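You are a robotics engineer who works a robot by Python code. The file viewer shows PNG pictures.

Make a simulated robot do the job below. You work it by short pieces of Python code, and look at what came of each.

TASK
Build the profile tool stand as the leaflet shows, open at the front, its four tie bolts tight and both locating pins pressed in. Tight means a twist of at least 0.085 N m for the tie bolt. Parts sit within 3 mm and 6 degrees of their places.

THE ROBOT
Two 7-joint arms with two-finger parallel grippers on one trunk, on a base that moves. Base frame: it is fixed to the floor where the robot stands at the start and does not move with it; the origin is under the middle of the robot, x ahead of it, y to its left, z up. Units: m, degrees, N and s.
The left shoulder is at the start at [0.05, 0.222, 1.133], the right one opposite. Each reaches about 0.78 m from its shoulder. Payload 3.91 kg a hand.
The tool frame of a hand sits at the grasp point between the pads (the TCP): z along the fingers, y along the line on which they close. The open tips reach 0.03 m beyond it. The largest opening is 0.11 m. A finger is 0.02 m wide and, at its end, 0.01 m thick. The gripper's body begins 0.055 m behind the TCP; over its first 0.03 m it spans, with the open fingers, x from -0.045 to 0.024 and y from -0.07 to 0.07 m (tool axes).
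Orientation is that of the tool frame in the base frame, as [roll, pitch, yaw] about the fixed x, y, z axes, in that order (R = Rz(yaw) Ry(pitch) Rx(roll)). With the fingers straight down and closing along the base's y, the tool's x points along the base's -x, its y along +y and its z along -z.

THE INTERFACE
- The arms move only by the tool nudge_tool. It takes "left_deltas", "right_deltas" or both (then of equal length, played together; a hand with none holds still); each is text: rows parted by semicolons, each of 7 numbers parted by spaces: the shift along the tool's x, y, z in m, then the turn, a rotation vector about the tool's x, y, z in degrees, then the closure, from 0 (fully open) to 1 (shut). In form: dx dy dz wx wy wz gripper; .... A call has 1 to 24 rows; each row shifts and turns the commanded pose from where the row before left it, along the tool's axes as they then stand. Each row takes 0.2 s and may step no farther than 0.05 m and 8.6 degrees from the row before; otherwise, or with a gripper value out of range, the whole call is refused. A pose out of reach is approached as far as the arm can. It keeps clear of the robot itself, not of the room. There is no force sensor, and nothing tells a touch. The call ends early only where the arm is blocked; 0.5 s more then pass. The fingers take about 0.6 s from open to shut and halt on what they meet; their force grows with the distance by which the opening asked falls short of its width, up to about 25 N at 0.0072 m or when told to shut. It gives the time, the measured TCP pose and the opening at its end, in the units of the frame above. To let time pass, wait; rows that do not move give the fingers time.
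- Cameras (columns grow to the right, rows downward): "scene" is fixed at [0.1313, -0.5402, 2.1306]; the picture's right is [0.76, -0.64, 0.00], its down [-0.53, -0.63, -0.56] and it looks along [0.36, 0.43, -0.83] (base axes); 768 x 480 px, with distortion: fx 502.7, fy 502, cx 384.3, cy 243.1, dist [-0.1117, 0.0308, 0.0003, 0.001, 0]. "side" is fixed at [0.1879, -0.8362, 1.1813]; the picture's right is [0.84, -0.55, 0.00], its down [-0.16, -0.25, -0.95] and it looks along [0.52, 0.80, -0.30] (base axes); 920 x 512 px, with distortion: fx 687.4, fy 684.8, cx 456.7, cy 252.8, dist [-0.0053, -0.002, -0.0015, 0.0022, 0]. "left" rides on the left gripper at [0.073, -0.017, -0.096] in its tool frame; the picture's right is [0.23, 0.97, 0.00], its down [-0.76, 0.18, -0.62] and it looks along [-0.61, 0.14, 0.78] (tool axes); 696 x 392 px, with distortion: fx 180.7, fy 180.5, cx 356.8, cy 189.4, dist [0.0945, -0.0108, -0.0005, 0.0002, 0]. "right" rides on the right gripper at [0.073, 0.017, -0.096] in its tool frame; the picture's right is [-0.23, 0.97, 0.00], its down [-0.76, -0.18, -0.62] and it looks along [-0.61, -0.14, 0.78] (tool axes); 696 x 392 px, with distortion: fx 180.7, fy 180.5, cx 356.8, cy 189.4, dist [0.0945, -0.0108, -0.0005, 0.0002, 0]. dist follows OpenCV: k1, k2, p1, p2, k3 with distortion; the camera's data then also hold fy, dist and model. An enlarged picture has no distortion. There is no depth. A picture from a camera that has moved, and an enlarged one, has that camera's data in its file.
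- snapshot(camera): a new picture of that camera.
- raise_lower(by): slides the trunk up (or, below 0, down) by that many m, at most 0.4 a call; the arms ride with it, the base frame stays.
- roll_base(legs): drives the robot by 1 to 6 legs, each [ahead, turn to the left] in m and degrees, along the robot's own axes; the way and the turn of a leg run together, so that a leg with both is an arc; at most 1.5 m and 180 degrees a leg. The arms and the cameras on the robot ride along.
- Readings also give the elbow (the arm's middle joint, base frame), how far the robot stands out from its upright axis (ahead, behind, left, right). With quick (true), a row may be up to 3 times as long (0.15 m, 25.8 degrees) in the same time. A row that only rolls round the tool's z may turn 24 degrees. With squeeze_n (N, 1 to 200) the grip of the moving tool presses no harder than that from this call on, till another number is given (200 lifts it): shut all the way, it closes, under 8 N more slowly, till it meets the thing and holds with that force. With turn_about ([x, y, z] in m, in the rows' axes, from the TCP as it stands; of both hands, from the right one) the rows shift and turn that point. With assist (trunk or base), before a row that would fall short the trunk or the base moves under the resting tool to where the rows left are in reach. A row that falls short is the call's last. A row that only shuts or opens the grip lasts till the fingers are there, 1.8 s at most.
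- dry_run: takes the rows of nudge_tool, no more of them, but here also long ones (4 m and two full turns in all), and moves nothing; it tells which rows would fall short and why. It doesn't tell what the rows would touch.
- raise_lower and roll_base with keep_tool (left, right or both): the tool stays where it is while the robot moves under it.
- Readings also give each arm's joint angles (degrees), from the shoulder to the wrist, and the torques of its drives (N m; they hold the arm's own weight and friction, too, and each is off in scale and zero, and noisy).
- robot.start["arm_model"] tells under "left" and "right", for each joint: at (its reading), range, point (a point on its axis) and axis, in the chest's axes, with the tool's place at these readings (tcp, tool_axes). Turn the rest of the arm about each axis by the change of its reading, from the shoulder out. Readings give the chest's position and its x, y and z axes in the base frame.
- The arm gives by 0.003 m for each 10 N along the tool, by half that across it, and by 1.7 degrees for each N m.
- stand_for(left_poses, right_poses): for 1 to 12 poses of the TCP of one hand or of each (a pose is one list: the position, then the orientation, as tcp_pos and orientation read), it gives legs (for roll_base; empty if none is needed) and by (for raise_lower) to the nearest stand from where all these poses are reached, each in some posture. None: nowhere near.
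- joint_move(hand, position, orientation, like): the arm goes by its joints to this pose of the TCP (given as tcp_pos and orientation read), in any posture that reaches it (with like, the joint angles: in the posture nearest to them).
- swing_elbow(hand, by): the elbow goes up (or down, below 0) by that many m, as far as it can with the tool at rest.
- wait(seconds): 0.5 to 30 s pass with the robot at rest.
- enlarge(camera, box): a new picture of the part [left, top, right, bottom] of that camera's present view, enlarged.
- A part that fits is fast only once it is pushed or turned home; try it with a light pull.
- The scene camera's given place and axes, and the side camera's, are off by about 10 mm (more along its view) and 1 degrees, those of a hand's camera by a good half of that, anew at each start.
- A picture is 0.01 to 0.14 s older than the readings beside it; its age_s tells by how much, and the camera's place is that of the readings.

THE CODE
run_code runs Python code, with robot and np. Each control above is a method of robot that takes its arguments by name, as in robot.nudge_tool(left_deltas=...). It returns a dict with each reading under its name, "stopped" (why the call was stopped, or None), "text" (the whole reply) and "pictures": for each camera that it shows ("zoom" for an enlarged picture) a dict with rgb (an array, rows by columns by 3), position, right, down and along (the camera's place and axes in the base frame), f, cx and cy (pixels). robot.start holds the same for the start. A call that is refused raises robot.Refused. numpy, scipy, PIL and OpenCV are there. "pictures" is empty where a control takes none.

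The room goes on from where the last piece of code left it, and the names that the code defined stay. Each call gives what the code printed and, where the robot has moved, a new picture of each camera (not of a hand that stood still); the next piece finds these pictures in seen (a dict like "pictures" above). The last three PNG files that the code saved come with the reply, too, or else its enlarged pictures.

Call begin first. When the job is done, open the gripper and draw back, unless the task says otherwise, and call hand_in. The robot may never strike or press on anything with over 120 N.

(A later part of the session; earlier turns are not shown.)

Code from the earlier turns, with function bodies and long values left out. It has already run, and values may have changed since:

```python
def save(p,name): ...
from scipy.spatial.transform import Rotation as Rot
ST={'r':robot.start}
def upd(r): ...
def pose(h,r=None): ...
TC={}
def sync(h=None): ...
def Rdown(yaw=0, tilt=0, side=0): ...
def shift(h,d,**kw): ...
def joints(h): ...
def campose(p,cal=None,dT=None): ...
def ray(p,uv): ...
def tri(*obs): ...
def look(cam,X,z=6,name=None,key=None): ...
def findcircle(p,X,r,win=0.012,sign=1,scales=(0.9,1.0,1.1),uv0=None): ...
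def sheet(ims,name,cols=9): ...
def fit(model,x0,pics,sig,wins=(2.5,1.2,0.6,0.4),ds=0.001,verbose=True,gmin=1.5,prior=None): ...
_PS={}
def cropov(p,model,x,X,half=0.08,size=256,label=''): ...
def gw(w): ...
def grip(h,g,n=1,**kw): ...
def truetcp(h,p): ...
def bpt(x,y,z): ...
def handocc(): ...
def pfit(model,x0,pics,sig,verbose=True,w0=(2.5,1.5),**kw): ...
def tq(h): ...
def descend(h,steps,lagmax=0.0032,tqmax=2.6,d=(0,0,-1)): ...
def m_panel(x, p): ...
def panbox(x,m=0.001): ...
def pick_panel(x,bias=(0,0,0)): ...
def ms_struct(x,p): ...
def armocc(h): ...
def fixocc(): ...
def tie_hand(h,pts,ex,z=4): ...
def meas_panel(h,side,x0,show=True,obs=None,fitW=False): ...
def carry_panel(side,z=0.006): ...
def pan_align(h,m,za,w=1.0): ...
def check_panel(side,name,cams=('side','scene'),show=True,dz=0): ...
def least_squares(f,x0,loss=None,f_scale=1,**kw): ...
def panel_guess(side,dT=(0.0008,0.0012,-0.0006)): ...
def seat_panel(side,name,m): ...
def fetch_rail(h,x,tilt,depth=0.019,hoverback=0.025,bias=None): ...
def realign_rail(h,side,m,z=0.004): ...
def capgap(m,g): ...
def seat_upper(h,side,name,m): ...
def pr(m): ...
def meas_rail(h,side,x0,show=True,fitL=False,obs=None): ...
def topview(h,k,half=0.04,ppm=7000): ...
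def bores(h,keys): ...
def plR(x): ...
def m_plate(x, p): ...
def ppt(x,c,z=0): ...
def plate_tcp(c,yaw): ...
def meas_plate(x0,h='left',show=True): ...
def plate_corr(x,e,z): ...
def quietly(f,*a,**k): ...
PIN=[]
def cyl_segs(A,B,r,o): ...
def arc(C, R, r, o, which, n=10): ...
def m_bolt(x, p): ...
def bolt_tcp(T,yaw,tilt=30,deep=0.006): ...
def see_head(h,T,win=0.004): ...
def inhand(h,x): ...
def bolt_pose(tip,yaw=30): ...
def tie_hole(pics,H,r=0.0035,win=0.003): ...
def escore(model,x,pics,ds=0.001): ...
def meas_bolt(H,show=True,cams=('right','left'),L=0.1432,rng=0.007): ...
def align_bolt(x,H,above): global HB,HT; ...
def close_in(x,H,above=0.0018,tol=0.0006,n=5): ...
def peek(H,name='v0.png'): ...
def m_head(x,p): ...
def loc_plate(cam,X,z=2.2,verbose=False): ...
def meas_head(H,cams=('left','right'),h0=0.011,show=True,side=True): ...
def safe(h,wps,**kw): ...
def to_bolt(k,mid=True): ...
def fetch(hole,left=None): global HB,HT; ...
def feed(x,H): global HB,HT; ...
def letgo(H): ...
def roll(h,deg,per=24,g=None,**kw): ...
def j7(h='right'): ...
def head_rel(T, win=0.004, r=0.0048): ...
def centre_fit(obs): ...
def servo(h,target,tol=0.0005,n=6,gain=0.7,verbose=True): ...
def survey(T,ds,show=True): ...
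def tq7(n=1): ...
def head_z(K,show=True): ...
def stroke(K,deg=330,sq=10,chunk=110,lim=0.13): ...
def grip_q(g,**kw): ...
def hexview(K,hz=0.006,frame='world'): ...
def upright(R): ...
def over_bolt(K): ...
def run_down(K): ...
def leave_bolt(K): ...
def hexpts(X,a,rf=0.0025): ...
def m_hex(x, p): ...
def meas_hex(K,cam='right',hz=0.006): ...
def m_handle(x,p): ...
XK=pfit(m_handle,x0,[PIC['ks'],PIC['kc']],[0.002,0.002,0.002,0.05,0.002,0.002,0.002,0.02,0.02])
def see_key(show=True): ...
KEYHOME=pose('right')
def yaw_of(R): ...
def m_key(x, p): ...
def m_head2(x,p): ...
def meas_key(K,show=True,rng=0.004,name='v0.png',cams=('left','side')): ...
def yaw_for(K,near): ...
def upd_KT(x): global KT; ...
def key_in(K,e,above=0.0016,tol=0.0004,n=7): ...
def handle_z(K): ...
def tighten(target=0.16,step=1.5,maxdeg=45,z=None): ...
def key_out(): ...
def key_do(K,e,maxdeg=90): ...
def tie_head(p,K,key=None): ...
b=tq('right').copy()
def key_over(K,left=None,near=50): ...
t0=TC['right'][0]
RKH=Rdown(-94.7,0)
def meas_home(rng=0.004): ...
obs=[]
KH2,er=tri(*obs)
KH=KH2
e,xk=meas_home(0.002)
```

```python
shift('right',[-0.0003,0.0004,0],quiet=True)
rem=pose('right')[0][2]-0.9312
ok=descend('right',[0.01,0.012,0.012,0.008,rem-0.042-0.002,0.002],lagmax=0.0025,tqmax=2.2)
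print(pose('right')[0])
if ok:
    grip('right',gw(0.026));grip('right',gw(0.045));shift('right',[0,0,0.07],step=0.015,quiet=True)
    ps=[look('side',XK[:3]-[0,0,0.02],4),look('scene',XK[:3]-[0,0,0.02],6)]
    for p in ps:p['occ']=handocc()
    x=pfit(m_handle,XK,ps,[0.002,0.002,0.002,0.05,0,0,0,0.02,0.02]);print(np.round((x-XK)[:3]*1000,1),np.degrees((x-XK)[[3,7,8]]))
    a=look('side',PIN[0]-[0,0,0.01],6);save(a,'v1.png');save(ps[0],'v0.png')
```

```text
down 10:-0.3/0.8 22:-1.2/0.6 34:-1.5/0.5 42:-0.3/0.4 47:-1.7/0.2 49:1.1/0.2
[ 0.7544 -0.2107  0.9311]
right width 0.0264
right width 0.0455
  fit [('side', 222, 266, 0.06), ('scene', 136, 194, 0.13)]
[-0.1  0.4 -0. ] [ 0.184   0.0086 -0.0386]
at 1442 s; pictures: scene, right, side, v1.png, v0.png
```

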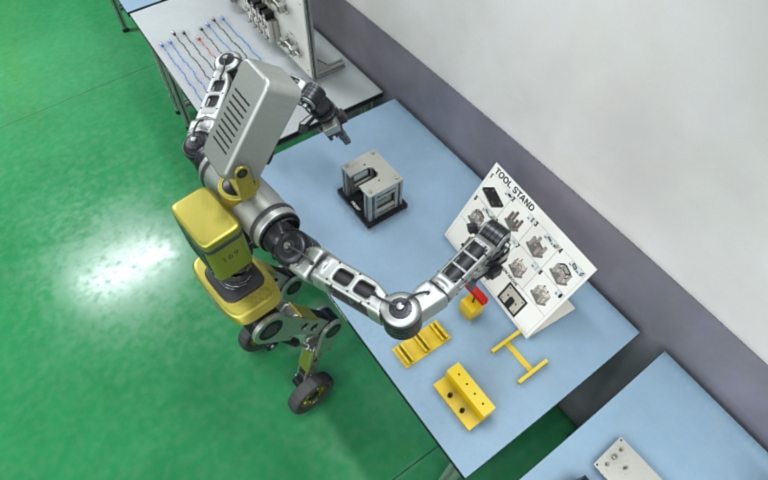

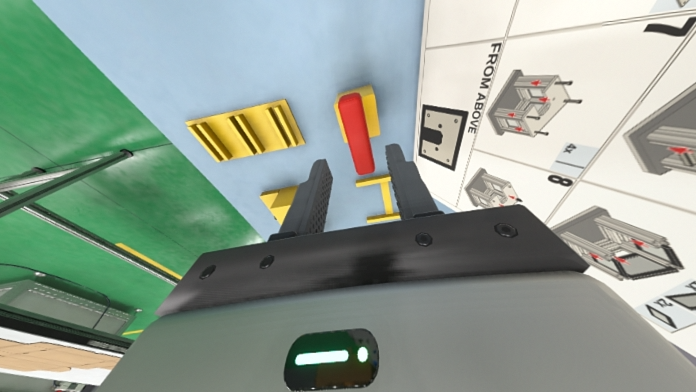

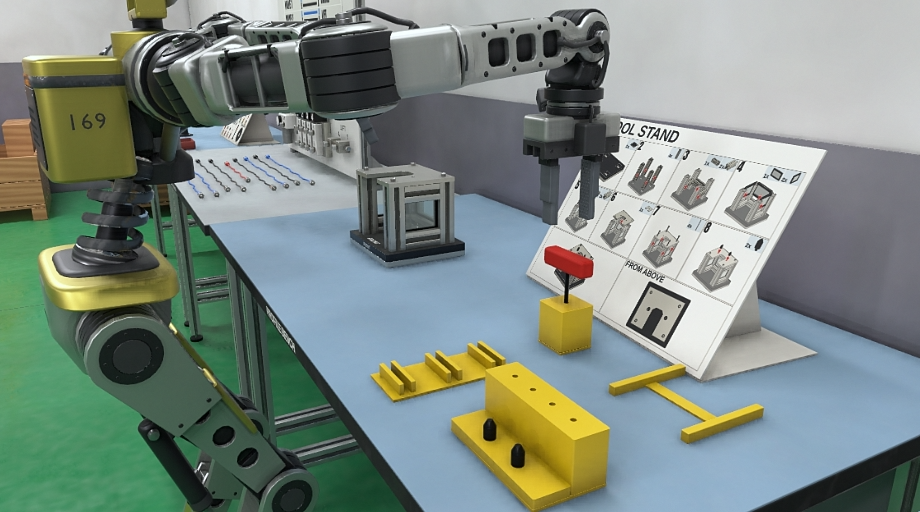

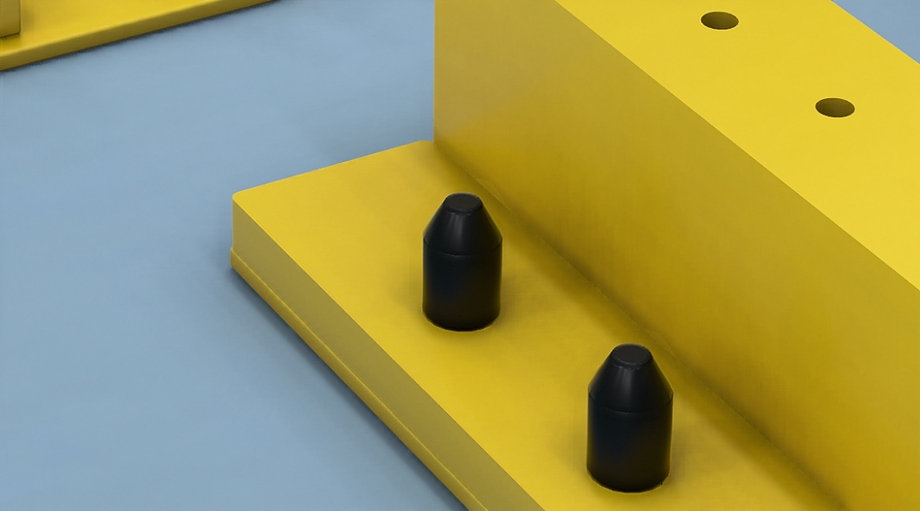

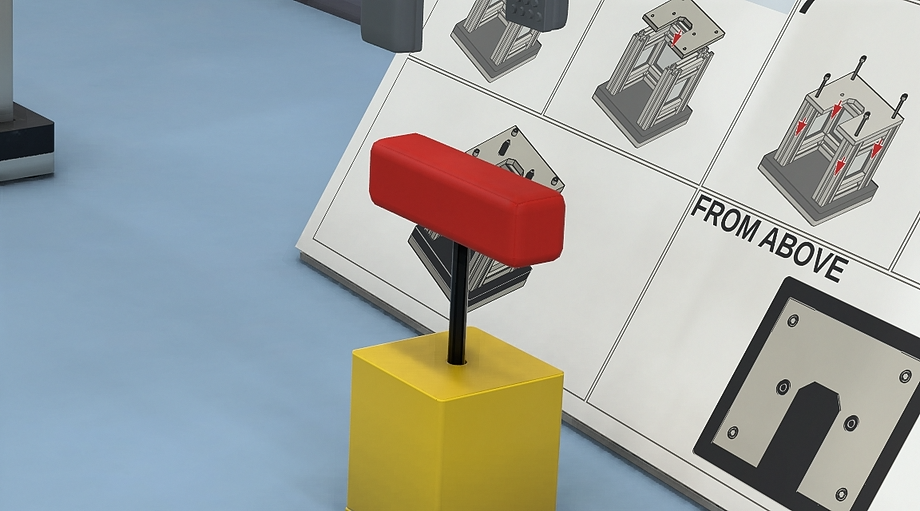

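```python
def m_pin(x,p):
    # shoulder centre xyz, lean x y, body radius, body height, total height, top radius, stub radius, stub length
    S=np.array(x[:3]);ax=np.r_[x[3],x[4],1.0];ax/=np.linalg.norm(ax);R=Rot.from_rotvec([-ax[1],ax[0],0]);o=campose(p)[0];r,hb,ht,rt,rs,ls=x[5:11]
    s=cyl_segs(S+ax*0.001,S+ax*(hb-0.0005),r,o)+arc(S+ax*0.0003,R,r-0.0002,o,'near')
    d=o-S;el=np.arcsin(d@ax/np.linalg.norm(d))
    if el<0.9:
        s+=arc(S+ax*(ht-0.0002),R,rt,o,'far')
        d=d-ax*(d@ax);d/=np.linalg.norm(d);n=np.cross(ax,d);c=-np.tan(el)*(r-rt)/(ht-hb);sn=np.sqrt(max(1e-6,1-c*c))
        for k in(1,-1):
            u=c*d+k*sn*n;a=S+ax*hb+u*r;b=S+ax*ht+u*rt;s.append((0.9*a+0.1*b,0.1*a+0.9*b))
    else: s+=arc(S+ax*hb,R,r,o,'far')
    if m_pin.stub and el<0.9:
        s+=cyl_segs(S-ax*(ls-0.0012),S-ax*0.001,rs,o)+arc(S-ax*(ls-0.0002),R,rs-0.0007,o,'near',6)
    return np.array(s),[(S+ax*hb/2,R,[r*0.75,r*0.75,hb/2])]
m_pin.stub=False
XPIN=[];ims=[]
for k in range(2):
    ps=[look('side',PIN[k]-[0,0,0.01],6),look('scene',PIN[k]-[0,0,0.01],6)]
    for p in ps:p['occ']=[]
    x0=np.r_[PIN[k][:2],0.814,0,0,0.0065,0.014,0.022,0.003,0.003,0.007]
    x=pfit(m_pin,x0,ps,[0.002,0.002,0.002,0,0,0.001,0.002,0.002,0.001,0,0]);XPIN.append(x);print(np.round(x,4))
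    ims+=[cropov(p,m_pin,x,x[:3]+[0,0,0.01],0.02,400) for p in ps]
sheet(ims,'v0.png',4)
```

```text
  fit [('side', 54, 54, 0.03), ('scene', 37, 44, 0.11)]
[ 0.5279 -0.3601  0.8154  0.      0.      0.0063  0.0138  0.0205  0.0031  0.003   0.007 ]
  fit [('side', 54, 54, 0.03), ('scene', 39, 44, 0.1)]
[ 0.5238 -0.4098  0.8153  0.      0.      0.0063  0.0138  0.0205  0.0031  0.003   0.007 ]
at 1442 s; pictures: v0.png
```

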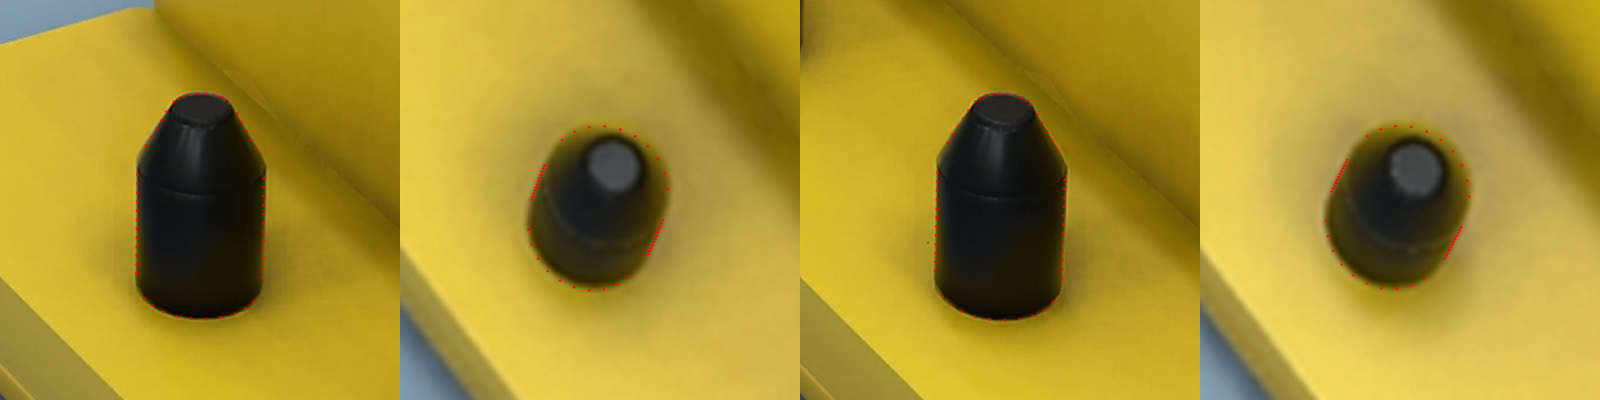

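```python
def see_pin(k,show=True):
    m_pin.stub=False;X=XPIN[k];p=look('right',X[:3]+[0,0,0.01],6);p['occ']=handocc()
    g=np.arange(-0.005,0.0051,0.0005);best=max((escore(m_pin,X+np.r_[i,j,np.zeros(9)],[p]),i,j) for i in g for j in g)
    x=pfit(m_pin,X+np.r_[best[1:],np.zeros(9)],[p],[0.002,0.002,0,0,0,0,0,0,0,0,0],w0=(1.0,));t,R=truetcp('right',p);R=R if hasattr(R,'inv') else Rot.from_matrix(R)
    print('  pin in tool',np.round(R.inv().apply(x[:3]-t)*1000,1),'reading',np.round(pose('right')[0],4))
    if show: sheet([cropov(p,m_pin,x,X[:3]+[0,0,0.01],0.025,450),cropov(look('side',X[:3],6),None,x,X[:3]+[0,0,0.01],0.03,450)],'v0.png',2)
    return x[:3]-t
def to_pin(k,wps):
    R=Rdown(-4.7,0);P=np.r_[XPIN[k][:2],0.8153+0.003+0.028]
    sync('right');safe('right',wps+[(P+[0,0,0.12],R),(P+[0,0,0.03],R)],g=gw(0.03),step=0.03,ang=7)
    d=see_pin(k,False);shift('right',np.r_[d[:2],0],quiet=True)
    assert descend('right',[0.012,0.01,0.005,pose('right')[0][2]-0.027-P[2]])
    return see_pin(k)
d=to_pin(0,[(np.array([0.70,-0.26,1.01]),Rdown(-70,0))])
```

```text
fit [('right', 42, 44, 0.09)]
  pin in tool [-1.9  0.5 58.1] reading [ 0.5259 -0.3604  0.8745]
 down 12:-0.5/0.5 22:1.1/0.3 27:0.1/0.2 27:0.7/0.6
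  fit [('right', 39, 44, 0.06)]
  pin in tool [ 0.2 -0.6 31.8] reading [ 0.5291 -0.3594  0.8472]
at 1449 s; pictures: scene, right, side, v0.png
```

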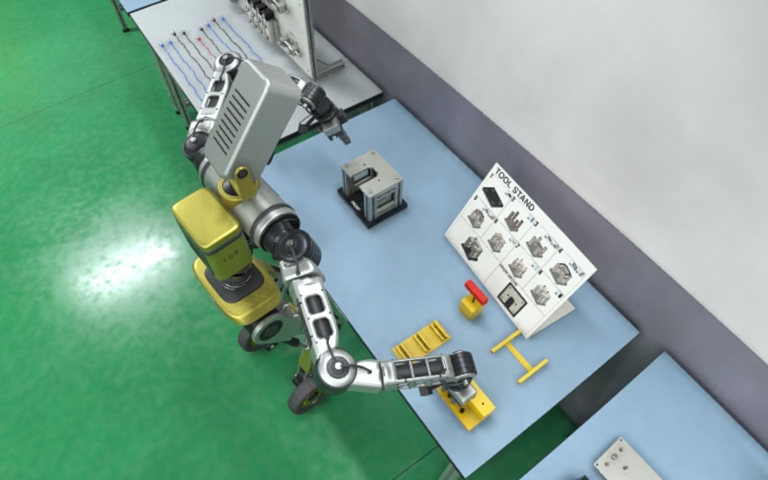

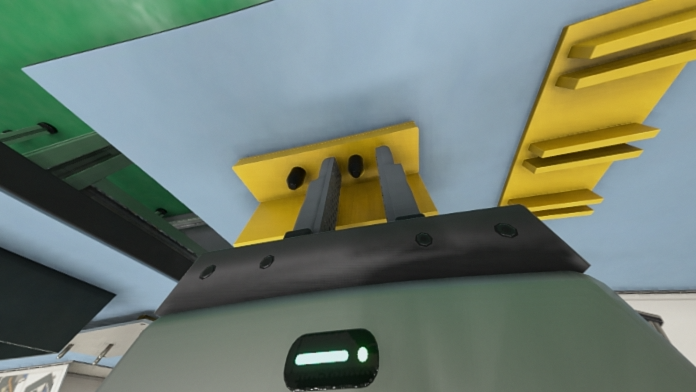

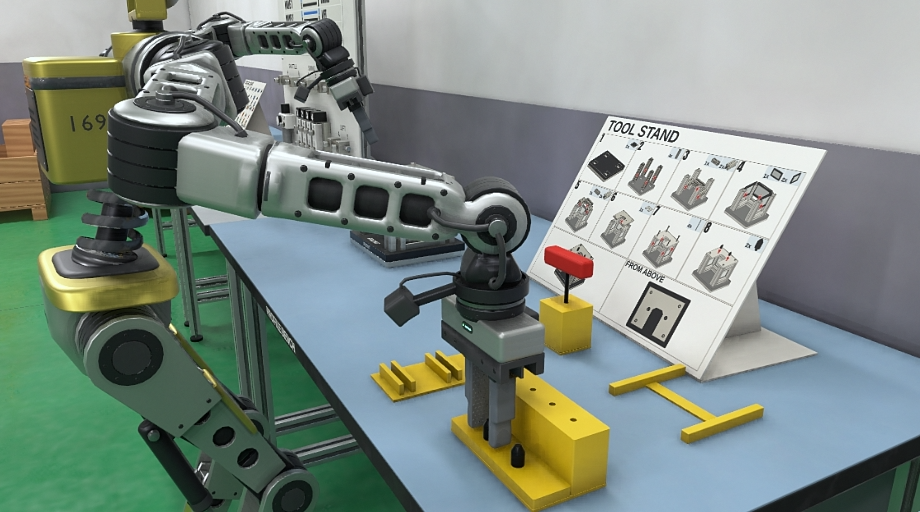

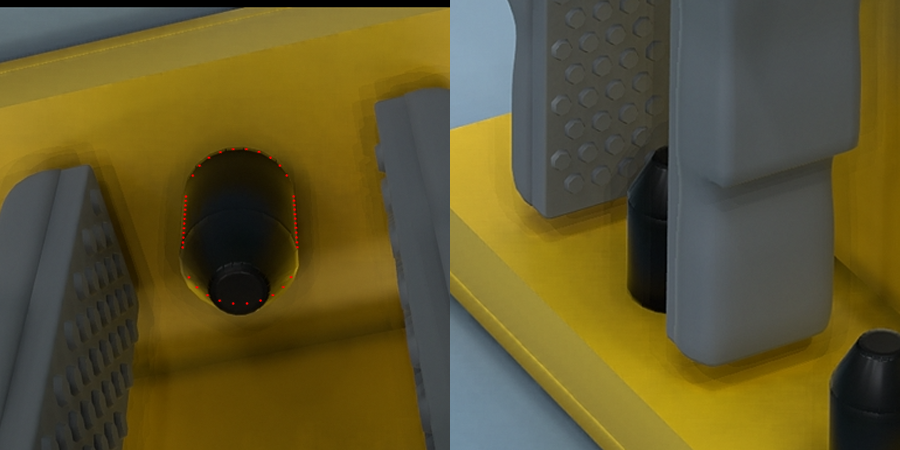

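```python
shift('right',[0,-0.001,-0.0005],quiet=True)
grip('right',gw(0.018));grip('right',1.0,squeeze_n=200);zg=pose('right')[0][2]
ok=descend('right',[0.003,0.004,0.006,0.012],d=(0,0,1))
S=XPIN[0][:3]+[0,0,pose('right')[0][2]-zg]
a=look('side',S,6);b=look('right',S,6)
sheet([cropov(a,None,0,S,0.025,500),cropov(b,None,0,S,0.025,500),cropov(a,None,0,XPIN[0][:3],0.015,500)],'v0.png',3)
```

```text
right width 0.0183
right width 0.012
 down 3:-0.4/0.6 7:-0.3/0.5 13:-1.6/0.3 25:0.4/0.3
Traceback (most recent call last):
  File "code172", line 5, in <module>
    a=look('side',S,6);b=look('right',S,6)
  File "code15", line 45, in look
    p=native(cam);H,W=p['rgb'].shape[:2]
  File "code15", line 39, in native
    p={k:v for k,v in S[cam].items()}
                      ~^^^^^
IndexError: only integers, slices (`:`), ellipsis (`...`), numpy.newaxis (`None`) and integer or boolean arrays are valid indices
at 1454 s; pictures: scene, right, side
```

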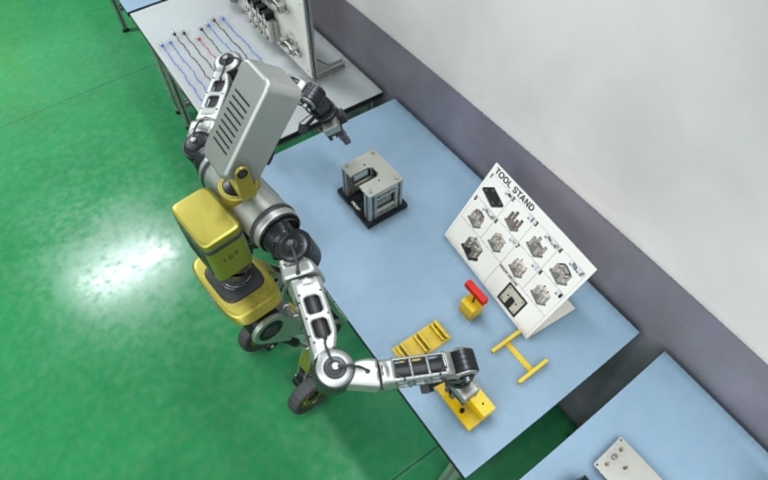

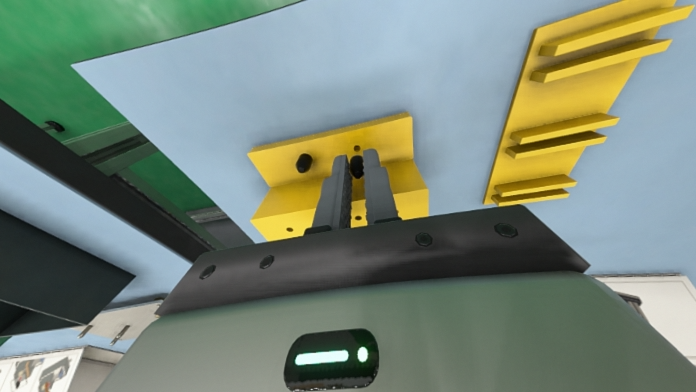

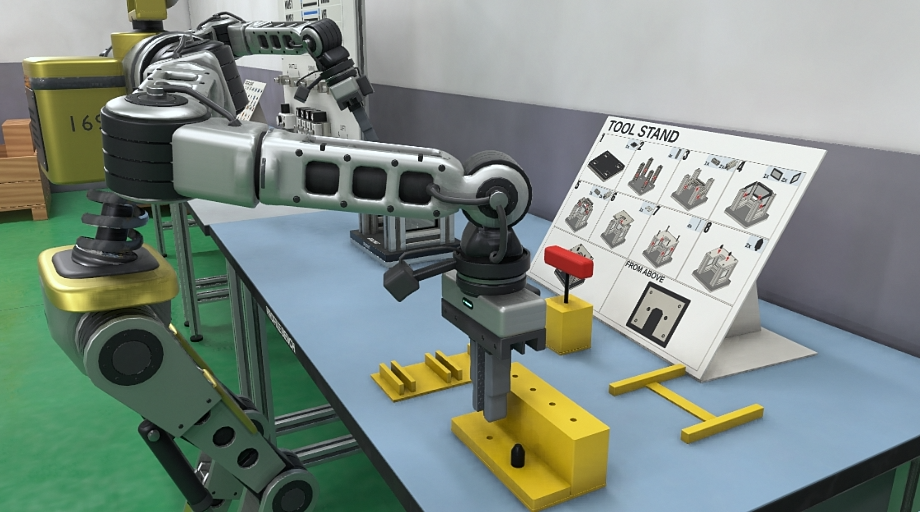

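```python
SP=S.copy(); S=robot.start['pictures']; print(list(S))
a=look('side',SP,6);b=look('right',SP,6)
sheet([cropov(a,None,0,SP,0.025,500),cropov(b,None,0,SP,0.025,500),cropov(a,None,0,XPIN[0][:3],0.015,500)],'v0.png',3)
```

```text
['scene', 'right', 'left', 'side']
at 1454 s; pictures: v0.png
```

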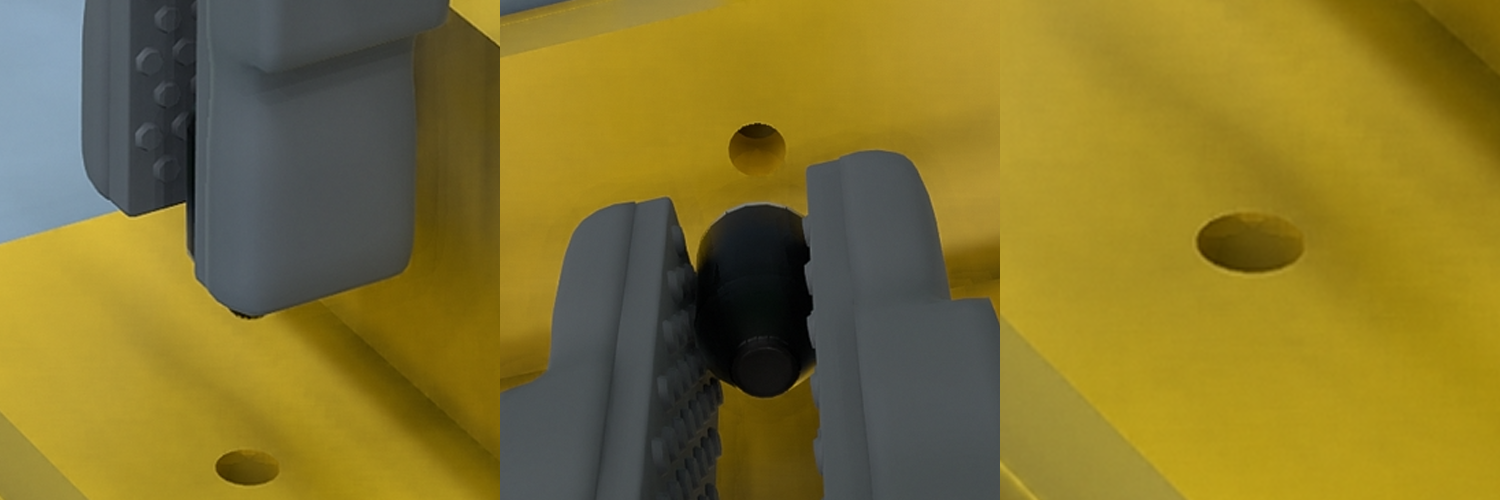

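```python
PH={'L':bpt(0,0.04,0.124)+[0.0002,0.0002,0],'R':bpt(0,-0.04,0.124)+[0.0002,0.0002,0]}
def carry_pin(k,left):
    sync('right');t0=TC['right'][0];H=PH[k]
    safe('left',[left])
    safe('right',[(np.r_[t0[:2],1.03],upright(TC['right'][1])),(np.array([0.68,-0.15,1.05]),Rdown(10,0)),(np.array([0.74,0.05,1.05]),Rdown(50,0)),(np.r_[H[:2]-[0.01,0.04],1.05],Rdown(100,0)),(np.r_[H[:2],1.03],Rdown(120,0)),(H+[0,0,0.031+0.006+0.008],Rdown(120,0))],step=0.03,ang=7)
    print(joints('right'))
carry_pin('L',(np.array([0.78,0.53,1.01]),Rdown(-25,25)))
H=PH['L'];ps=[look(c,H+[0,0,0.01],6) for c in('left','side','right')]
sheet([cropov(p,None,0,H+[0,0,0.012],0.022,500) for p in ps],'v0.png',3)
```

```text
[ 92.4   7.5 -83.3  78.5  90.8 -97.3 -47. ]
at 1464 s; pictures: scene, right, left, side, v0.png
```

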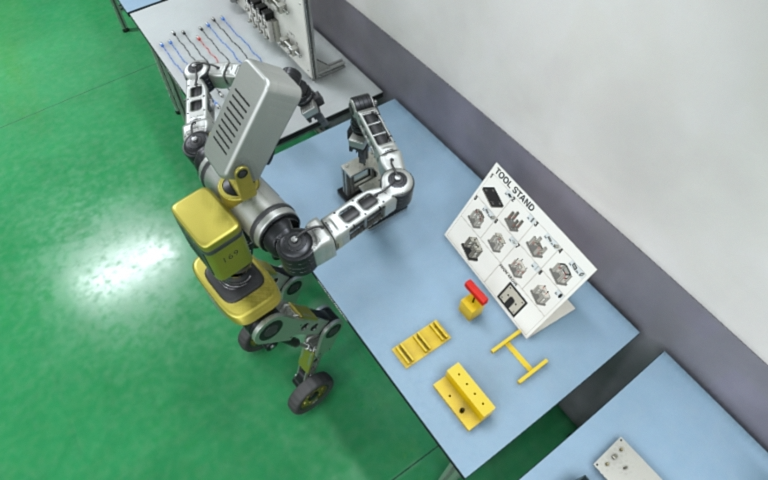

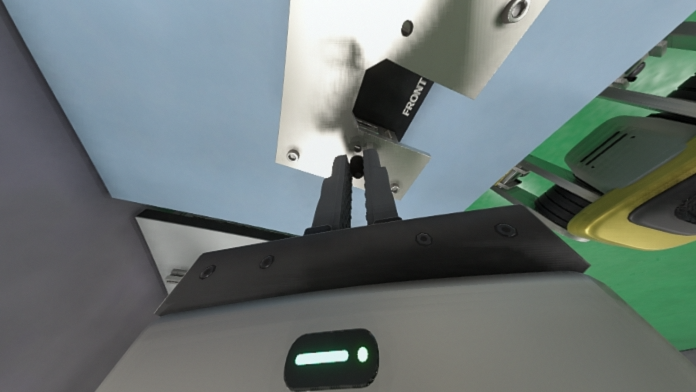

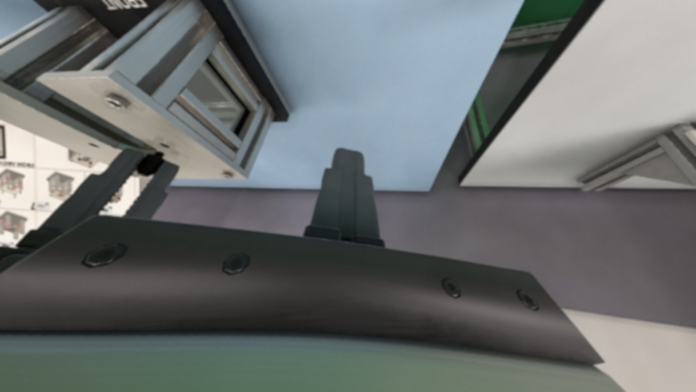

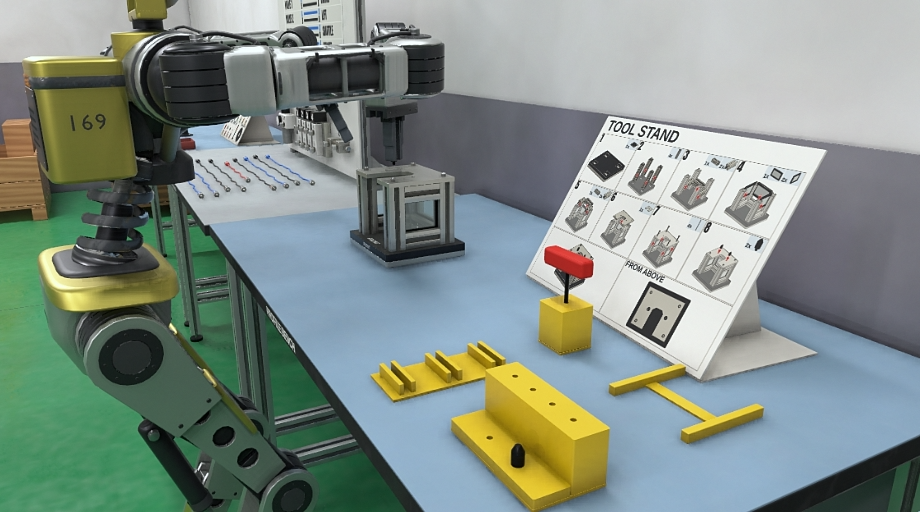

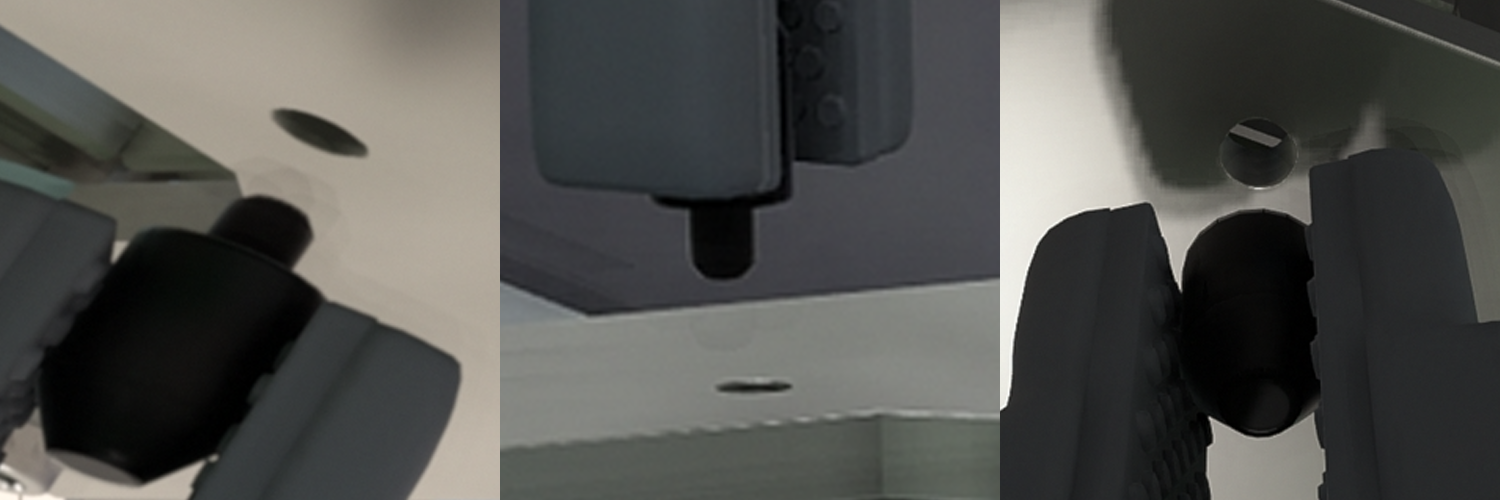

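```python
def m_stub(x,p):
    # shoulder centre xyz, stub radius, stub length
    Sx=np.array(x[:3]);up=np.array([0,0,1.]);I=Rot.identity();o=campose(p)[0];rs,ls=x[3],x[4];zmin=m_stub.z+0.0005
    lo=max(Sx[2]-ls+0.0015,zmin);s=[]
    top=Sx[2]-(0.0018 if p['cam']=='left' else 0.0012)
    if top>lo+0.0003: s+=cyl_segs(np.r_[Sx[:2],lo],np.r_[Sx[:2],top],rs,o)
    if m_stub.end: s+=arc(Sx-up*(ls-0.0002),I,rs-0.001,o,'near',6)
    if p['cam']=='left': s+=arc(Sx+up*0.0003,I,0.0062,o,'near')
    return np.array(s),[]
PT=np.array([0,0,0.031]);HT_={}
def meas_pin(k,rng=0.005,name='v0.png',fresh=False):
    H=PH[k];m_stub.z=H[2];t,R=pose('right');Sx=t+R.apply(PT);pics=[]
    for cam in('left','side'):
        p=look(cam,H+[0,0,0.008],6);p['occ']=[]
        if fresh or (k,cam) not in HT_:
            d,sc,s=tie_hole([p],H,r=0.0033,win=0.003 if cam=='left' else 0.0012);HT_[k,cam]=campose(p);print('  tie',cam,np.round(d,1),round(sc,1),s)
        if cam=='left': p['fix']=(HT_[k,cam][0],campose(p,dT=np.zeros(6))[1]) if False else None;p.pop('fix');p['dT']=None
        pics.append(p)
    return pics
del meas_pin
def meas_pin(k,rng=0.005,name='v0.png'):
    H=PH[k];m_stub.z=H[2];t,R=pose('right');Sx=t+R.apply(PT);pics=[];ties=[]
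    for cam in('left','side'):
        p=look(cam,H+[0,0,0.008],6);p['occ']=[]
        if Sx[2]-0.007>H[2]+0.005 or (k,cam) not in HT_:
            d,sc,s=tie_hole([p],H,r=0.0033,win=0.003 if cam=='left' else 0.0012);HT_[k,cam]=p['dT']
        elif cam=='left' and Sx[2]-0.007>H[2]+0.0012:
            p['dT']=HT_[k,cam];uv,sc,s,_=findcircle(p,H,0.0033,0.001,scales=(1.0,));o,d=ray(p,uv);d=d/np.linalg.norm(d);c=o+d*((H-o)@d);p['dT']=HT_[k,cam]+np.r_[0,0,0,H-c]
        else: p['dT']=HT_[k,cam]
        if cam=='side': p['tcp']=(np.zeros(3),None)
        ties.append(np.round(p['dT'][3:]*1000,1));pics.append(p)
    m_stub.end=Sx[2]-0.007>H[2]+0.0008;x0=np.r_[Sx,0.00285,0.007];g=np.arange(-rng,rng+1e-6,0.0005)
    best=max((escore(m_stub,x0+np.r_[i,j,l,0,0],pics,ds=0.0005),i,j,l) for i in g for j in g for l in(-0.0012,-0.0006,0,0.0006,0.0012));x0[:3]+=best[1:]
    _PS.clear();x=fit(m_stub,x0,pics,[0.001,0.001,0.001,0.0001,0.0002],wins=(0.8,0.5,0.3),ds=0.0004,verbose=False);_PS.clear()
    print('  ties',ties,'shoulder-hole',np.round((x[:3]-H)*1000,2),np.round(x[3:]*1000,2),'in tool',np.round(R.inv().apply(x[:3]-t)*1000,1))
    def both(y,p): return np.concatenate([m_stub(y,p)[0],np.array(arc(H,Rot.identity(),0.0033,campose(p)[0],'all'))]),[]
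    sheet([cropov(p,both,x,H+[0,0,0.006],0.014,420) for p in pics]+[cropov(p,None,x,H+[0,0,0.006],0.014,420) for p in pics],name,4)
    return x[:3]-H,x
_cp=campose
def campose(p,cal=None,dT=None):
    if p.get('dT') is not None and 'tcp' not in p: p['tcp']=(np.zeros(3),None)
    return _cp(p,cal,dT)
e,xp=meas_pin('L')
```

```text
ties [array([0.7, 0. , 0.6]), array([0. , 0. , 0.2])] shoulder-hole [-0.91  3.54 16.13] [2.79 6.82] in tool [-3.2 -0.3 31.9]
at 1464 s; pictures: v0.png
```

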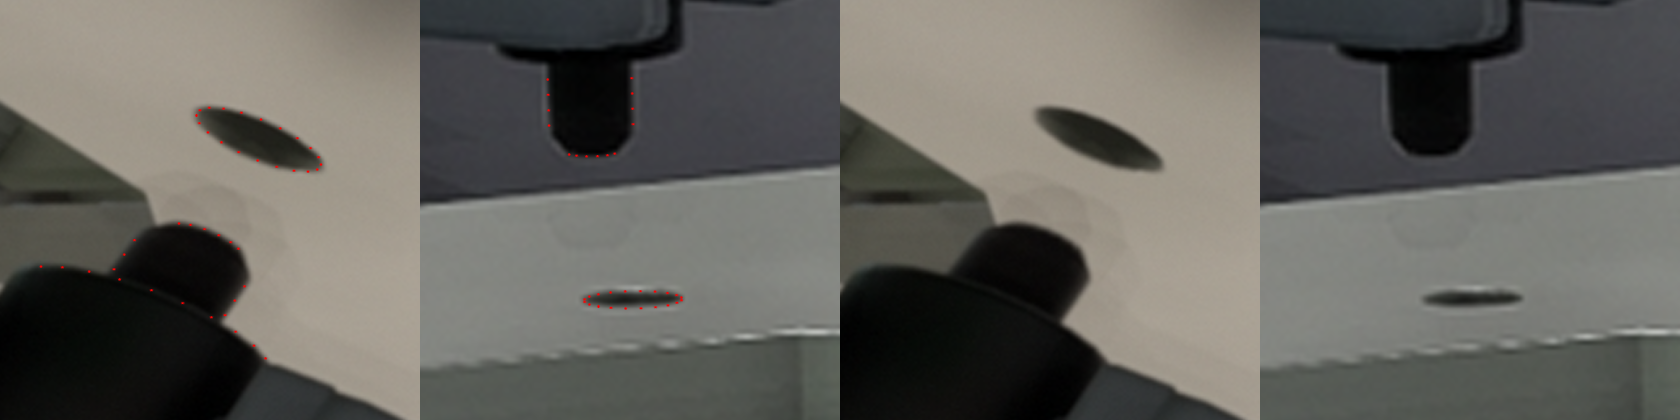

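```python
def centre_pin(k,e,xp,above=0.0092):
    global PT
    t,R=pose('right');PT=R.inv().apply(xp[:3]-t)
    for i in range(6):
        if np.linalg.norm(e[:2])<0.00045 and e[2]<above+0.001: break
        g=1.0 if i==0 else 0.7
        shift('right',g*np.r_[-e[:2],above-e[2]],step=0.003,quiet=True);e,xp=meas_pin(k,rng=0.002)
    return e,xp
e,xp=centre_pin('L',e,xp)
```

```text
ties [array([0.7, 0. , 0.6]), array([0. , 0. , 0.2])] shoulder-hole [ 0.31 -0.21  8.12] [2.86 7.  ] in tool [-4.2 -1.4 30.2]
at 1465 s; pictures: scene, right, side, v0.png
```

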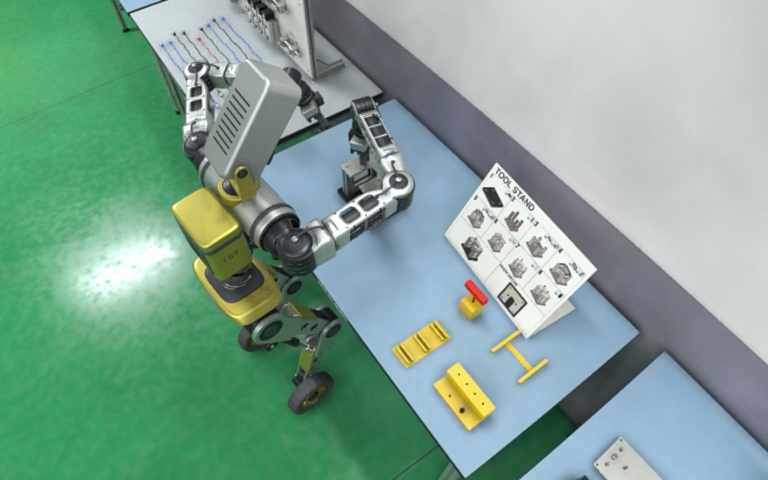

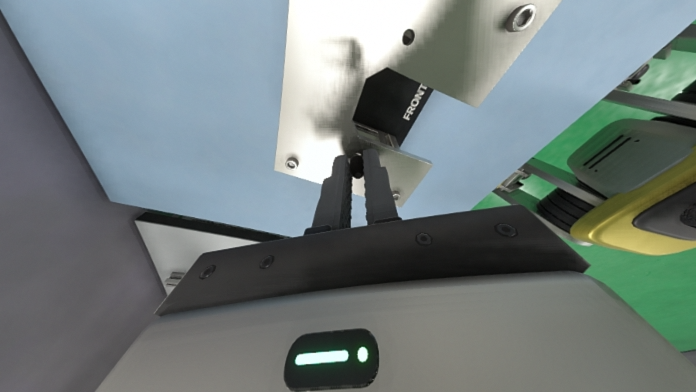

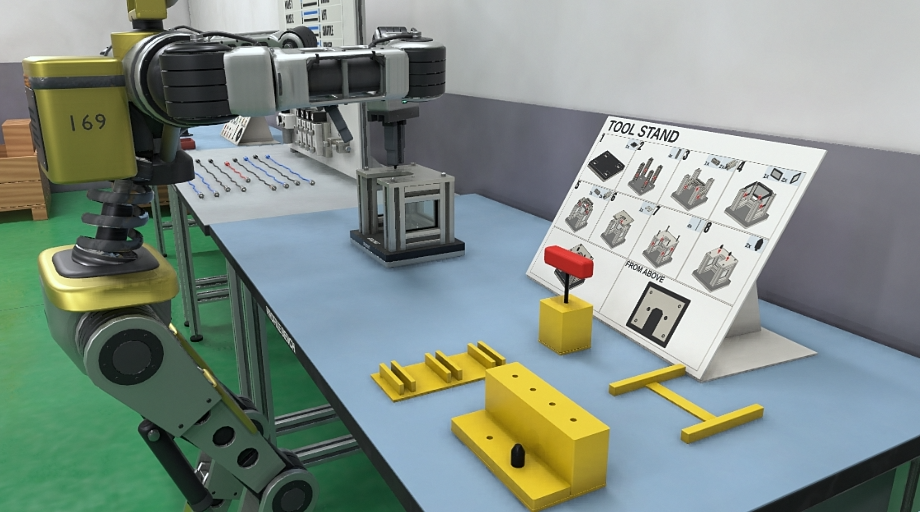

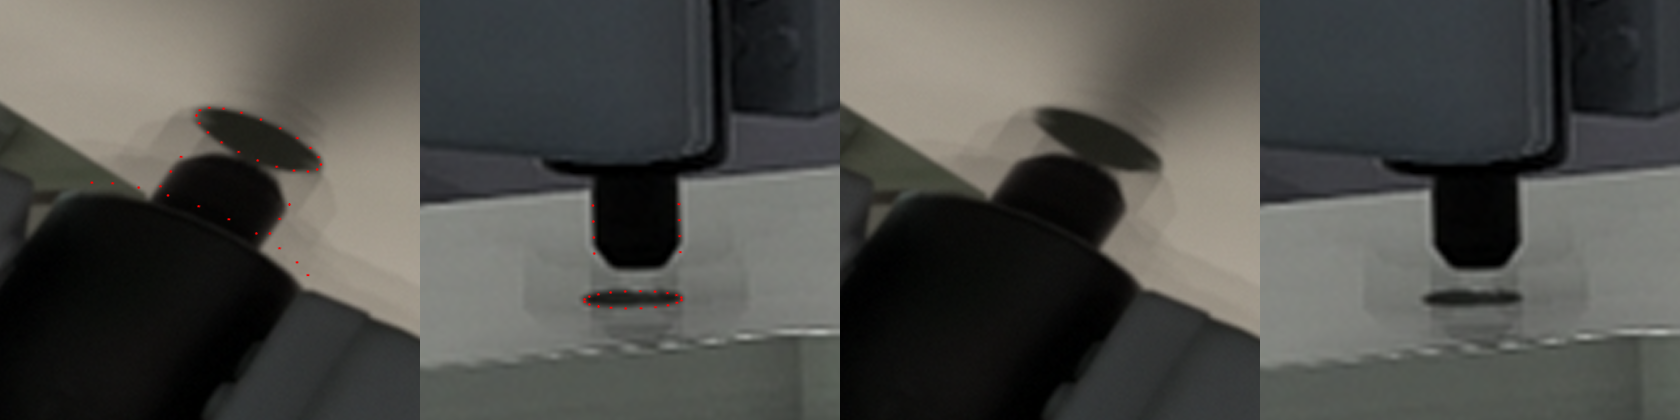

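```python
def push(k,steps,fmax,b,ims=None):
    H=PH[k];log=[];done=0
    for s in steps:
        shift('right',[0,0,-s],step=0.001,quiet=True);done+=s;t=tq('right');F=-(t-b)[0]/0.42
        log.append('%.1f: z%.1f F%.1f'%(done*1000,(pose('right')[0][2]-H[2]-0.031)*1000,F))
        if ims is not None: ims.append(np.vstack([cropov(look(c,H+[0,0,0.006],6),None,0,H+[0,0,0.004],0.011,230,label=log[-1]) for c in('side','left')]))
        if F>fmax: break
    print(' | '.join(log),np.round(t-b,2),ST['r']['right_width']);return F
b0=np.mean([tq('right')]+[np.array(upd(robot.wait(seconds=0.5))['right_joint torques']) for i in range(2)],0);ims=[]
F=push('L',[0.003]+[0.0015]*8,13,b0,ims);sheet(ims[-8:],'v0.png',8)
```

```text
3.0: z6.1 F4.7 | 4.5: z5.8 F7.0 | 6.0: z4.5 F10.2 | 7.5: z3.8 F14.1 [-5.92  0.34 -2.01  0.42  0.15 -0.24  0.01] 0.0119
at 1469 s; pictures: scene, right, side, v0.png
```

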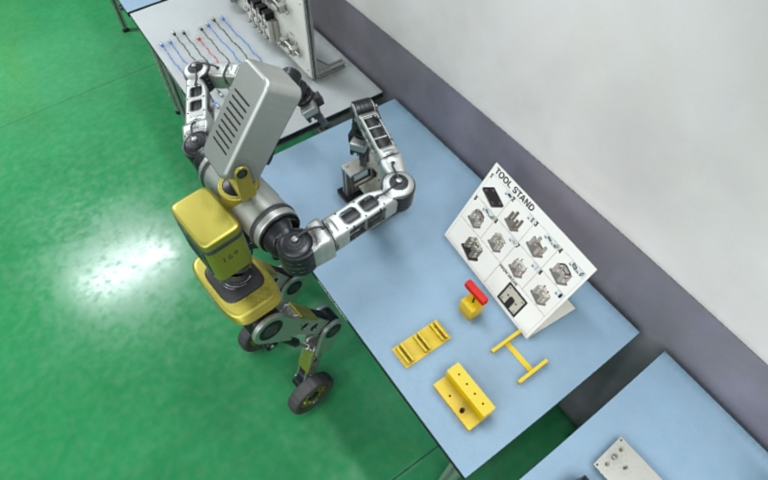

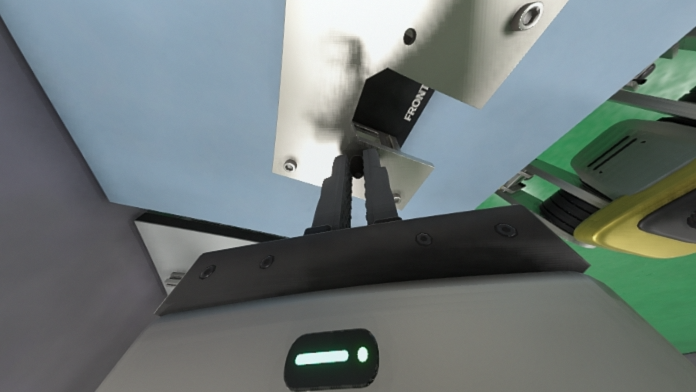

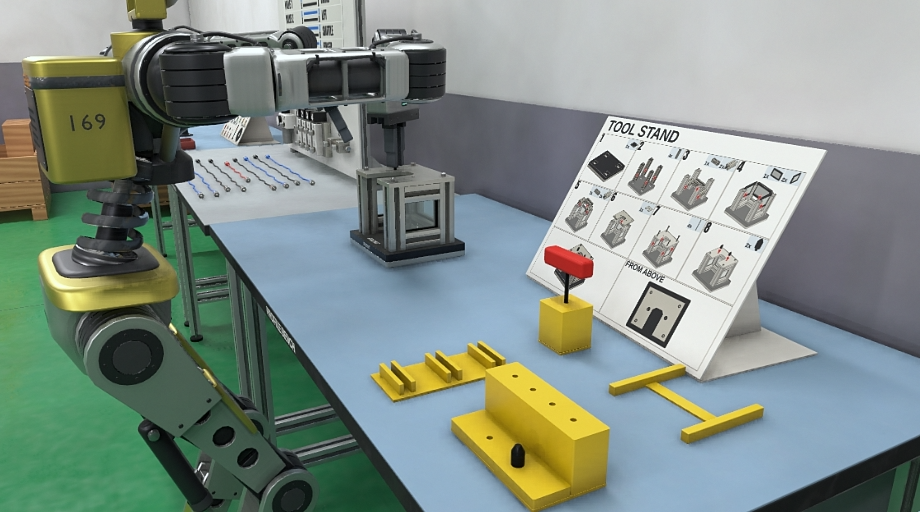

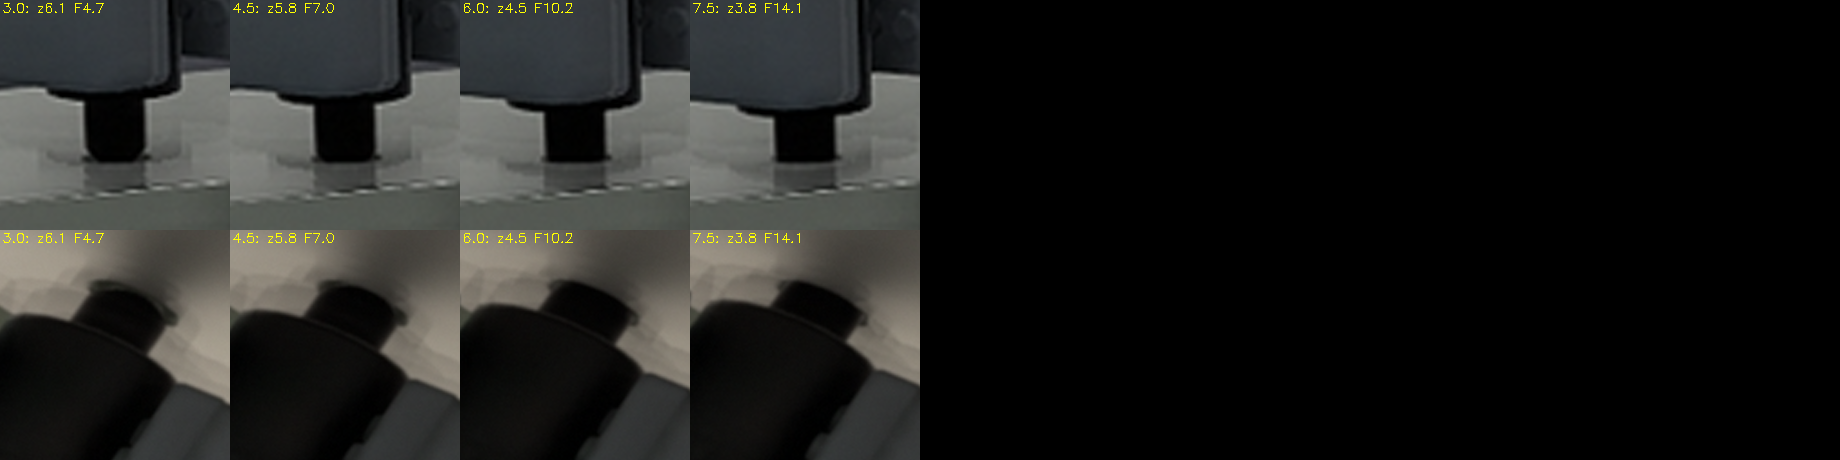

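```python
ims=[];F=push('L',[0.0015]*8,35,b0,ims);sheet(ims[-8:],'v0.png',8)
```

```text
1.5: z3.6 F15.2 | 3.0: z2.5 F18.7 | 4.5: z2.0 F21.1 | 6.0: z-1.0 F17.1 | 7.5: z-1.1 F21.7 | 9.0: z-1.2 F26.7 | 10.5: z-1.4 F26.7 | 12.0: z-3.0 F29.1 [-12.21   0.13  -4.04   0.41   0.14  -0.06   0.04] 0.012
at 1473 s; pictures: scene, right, side, v0.png
```

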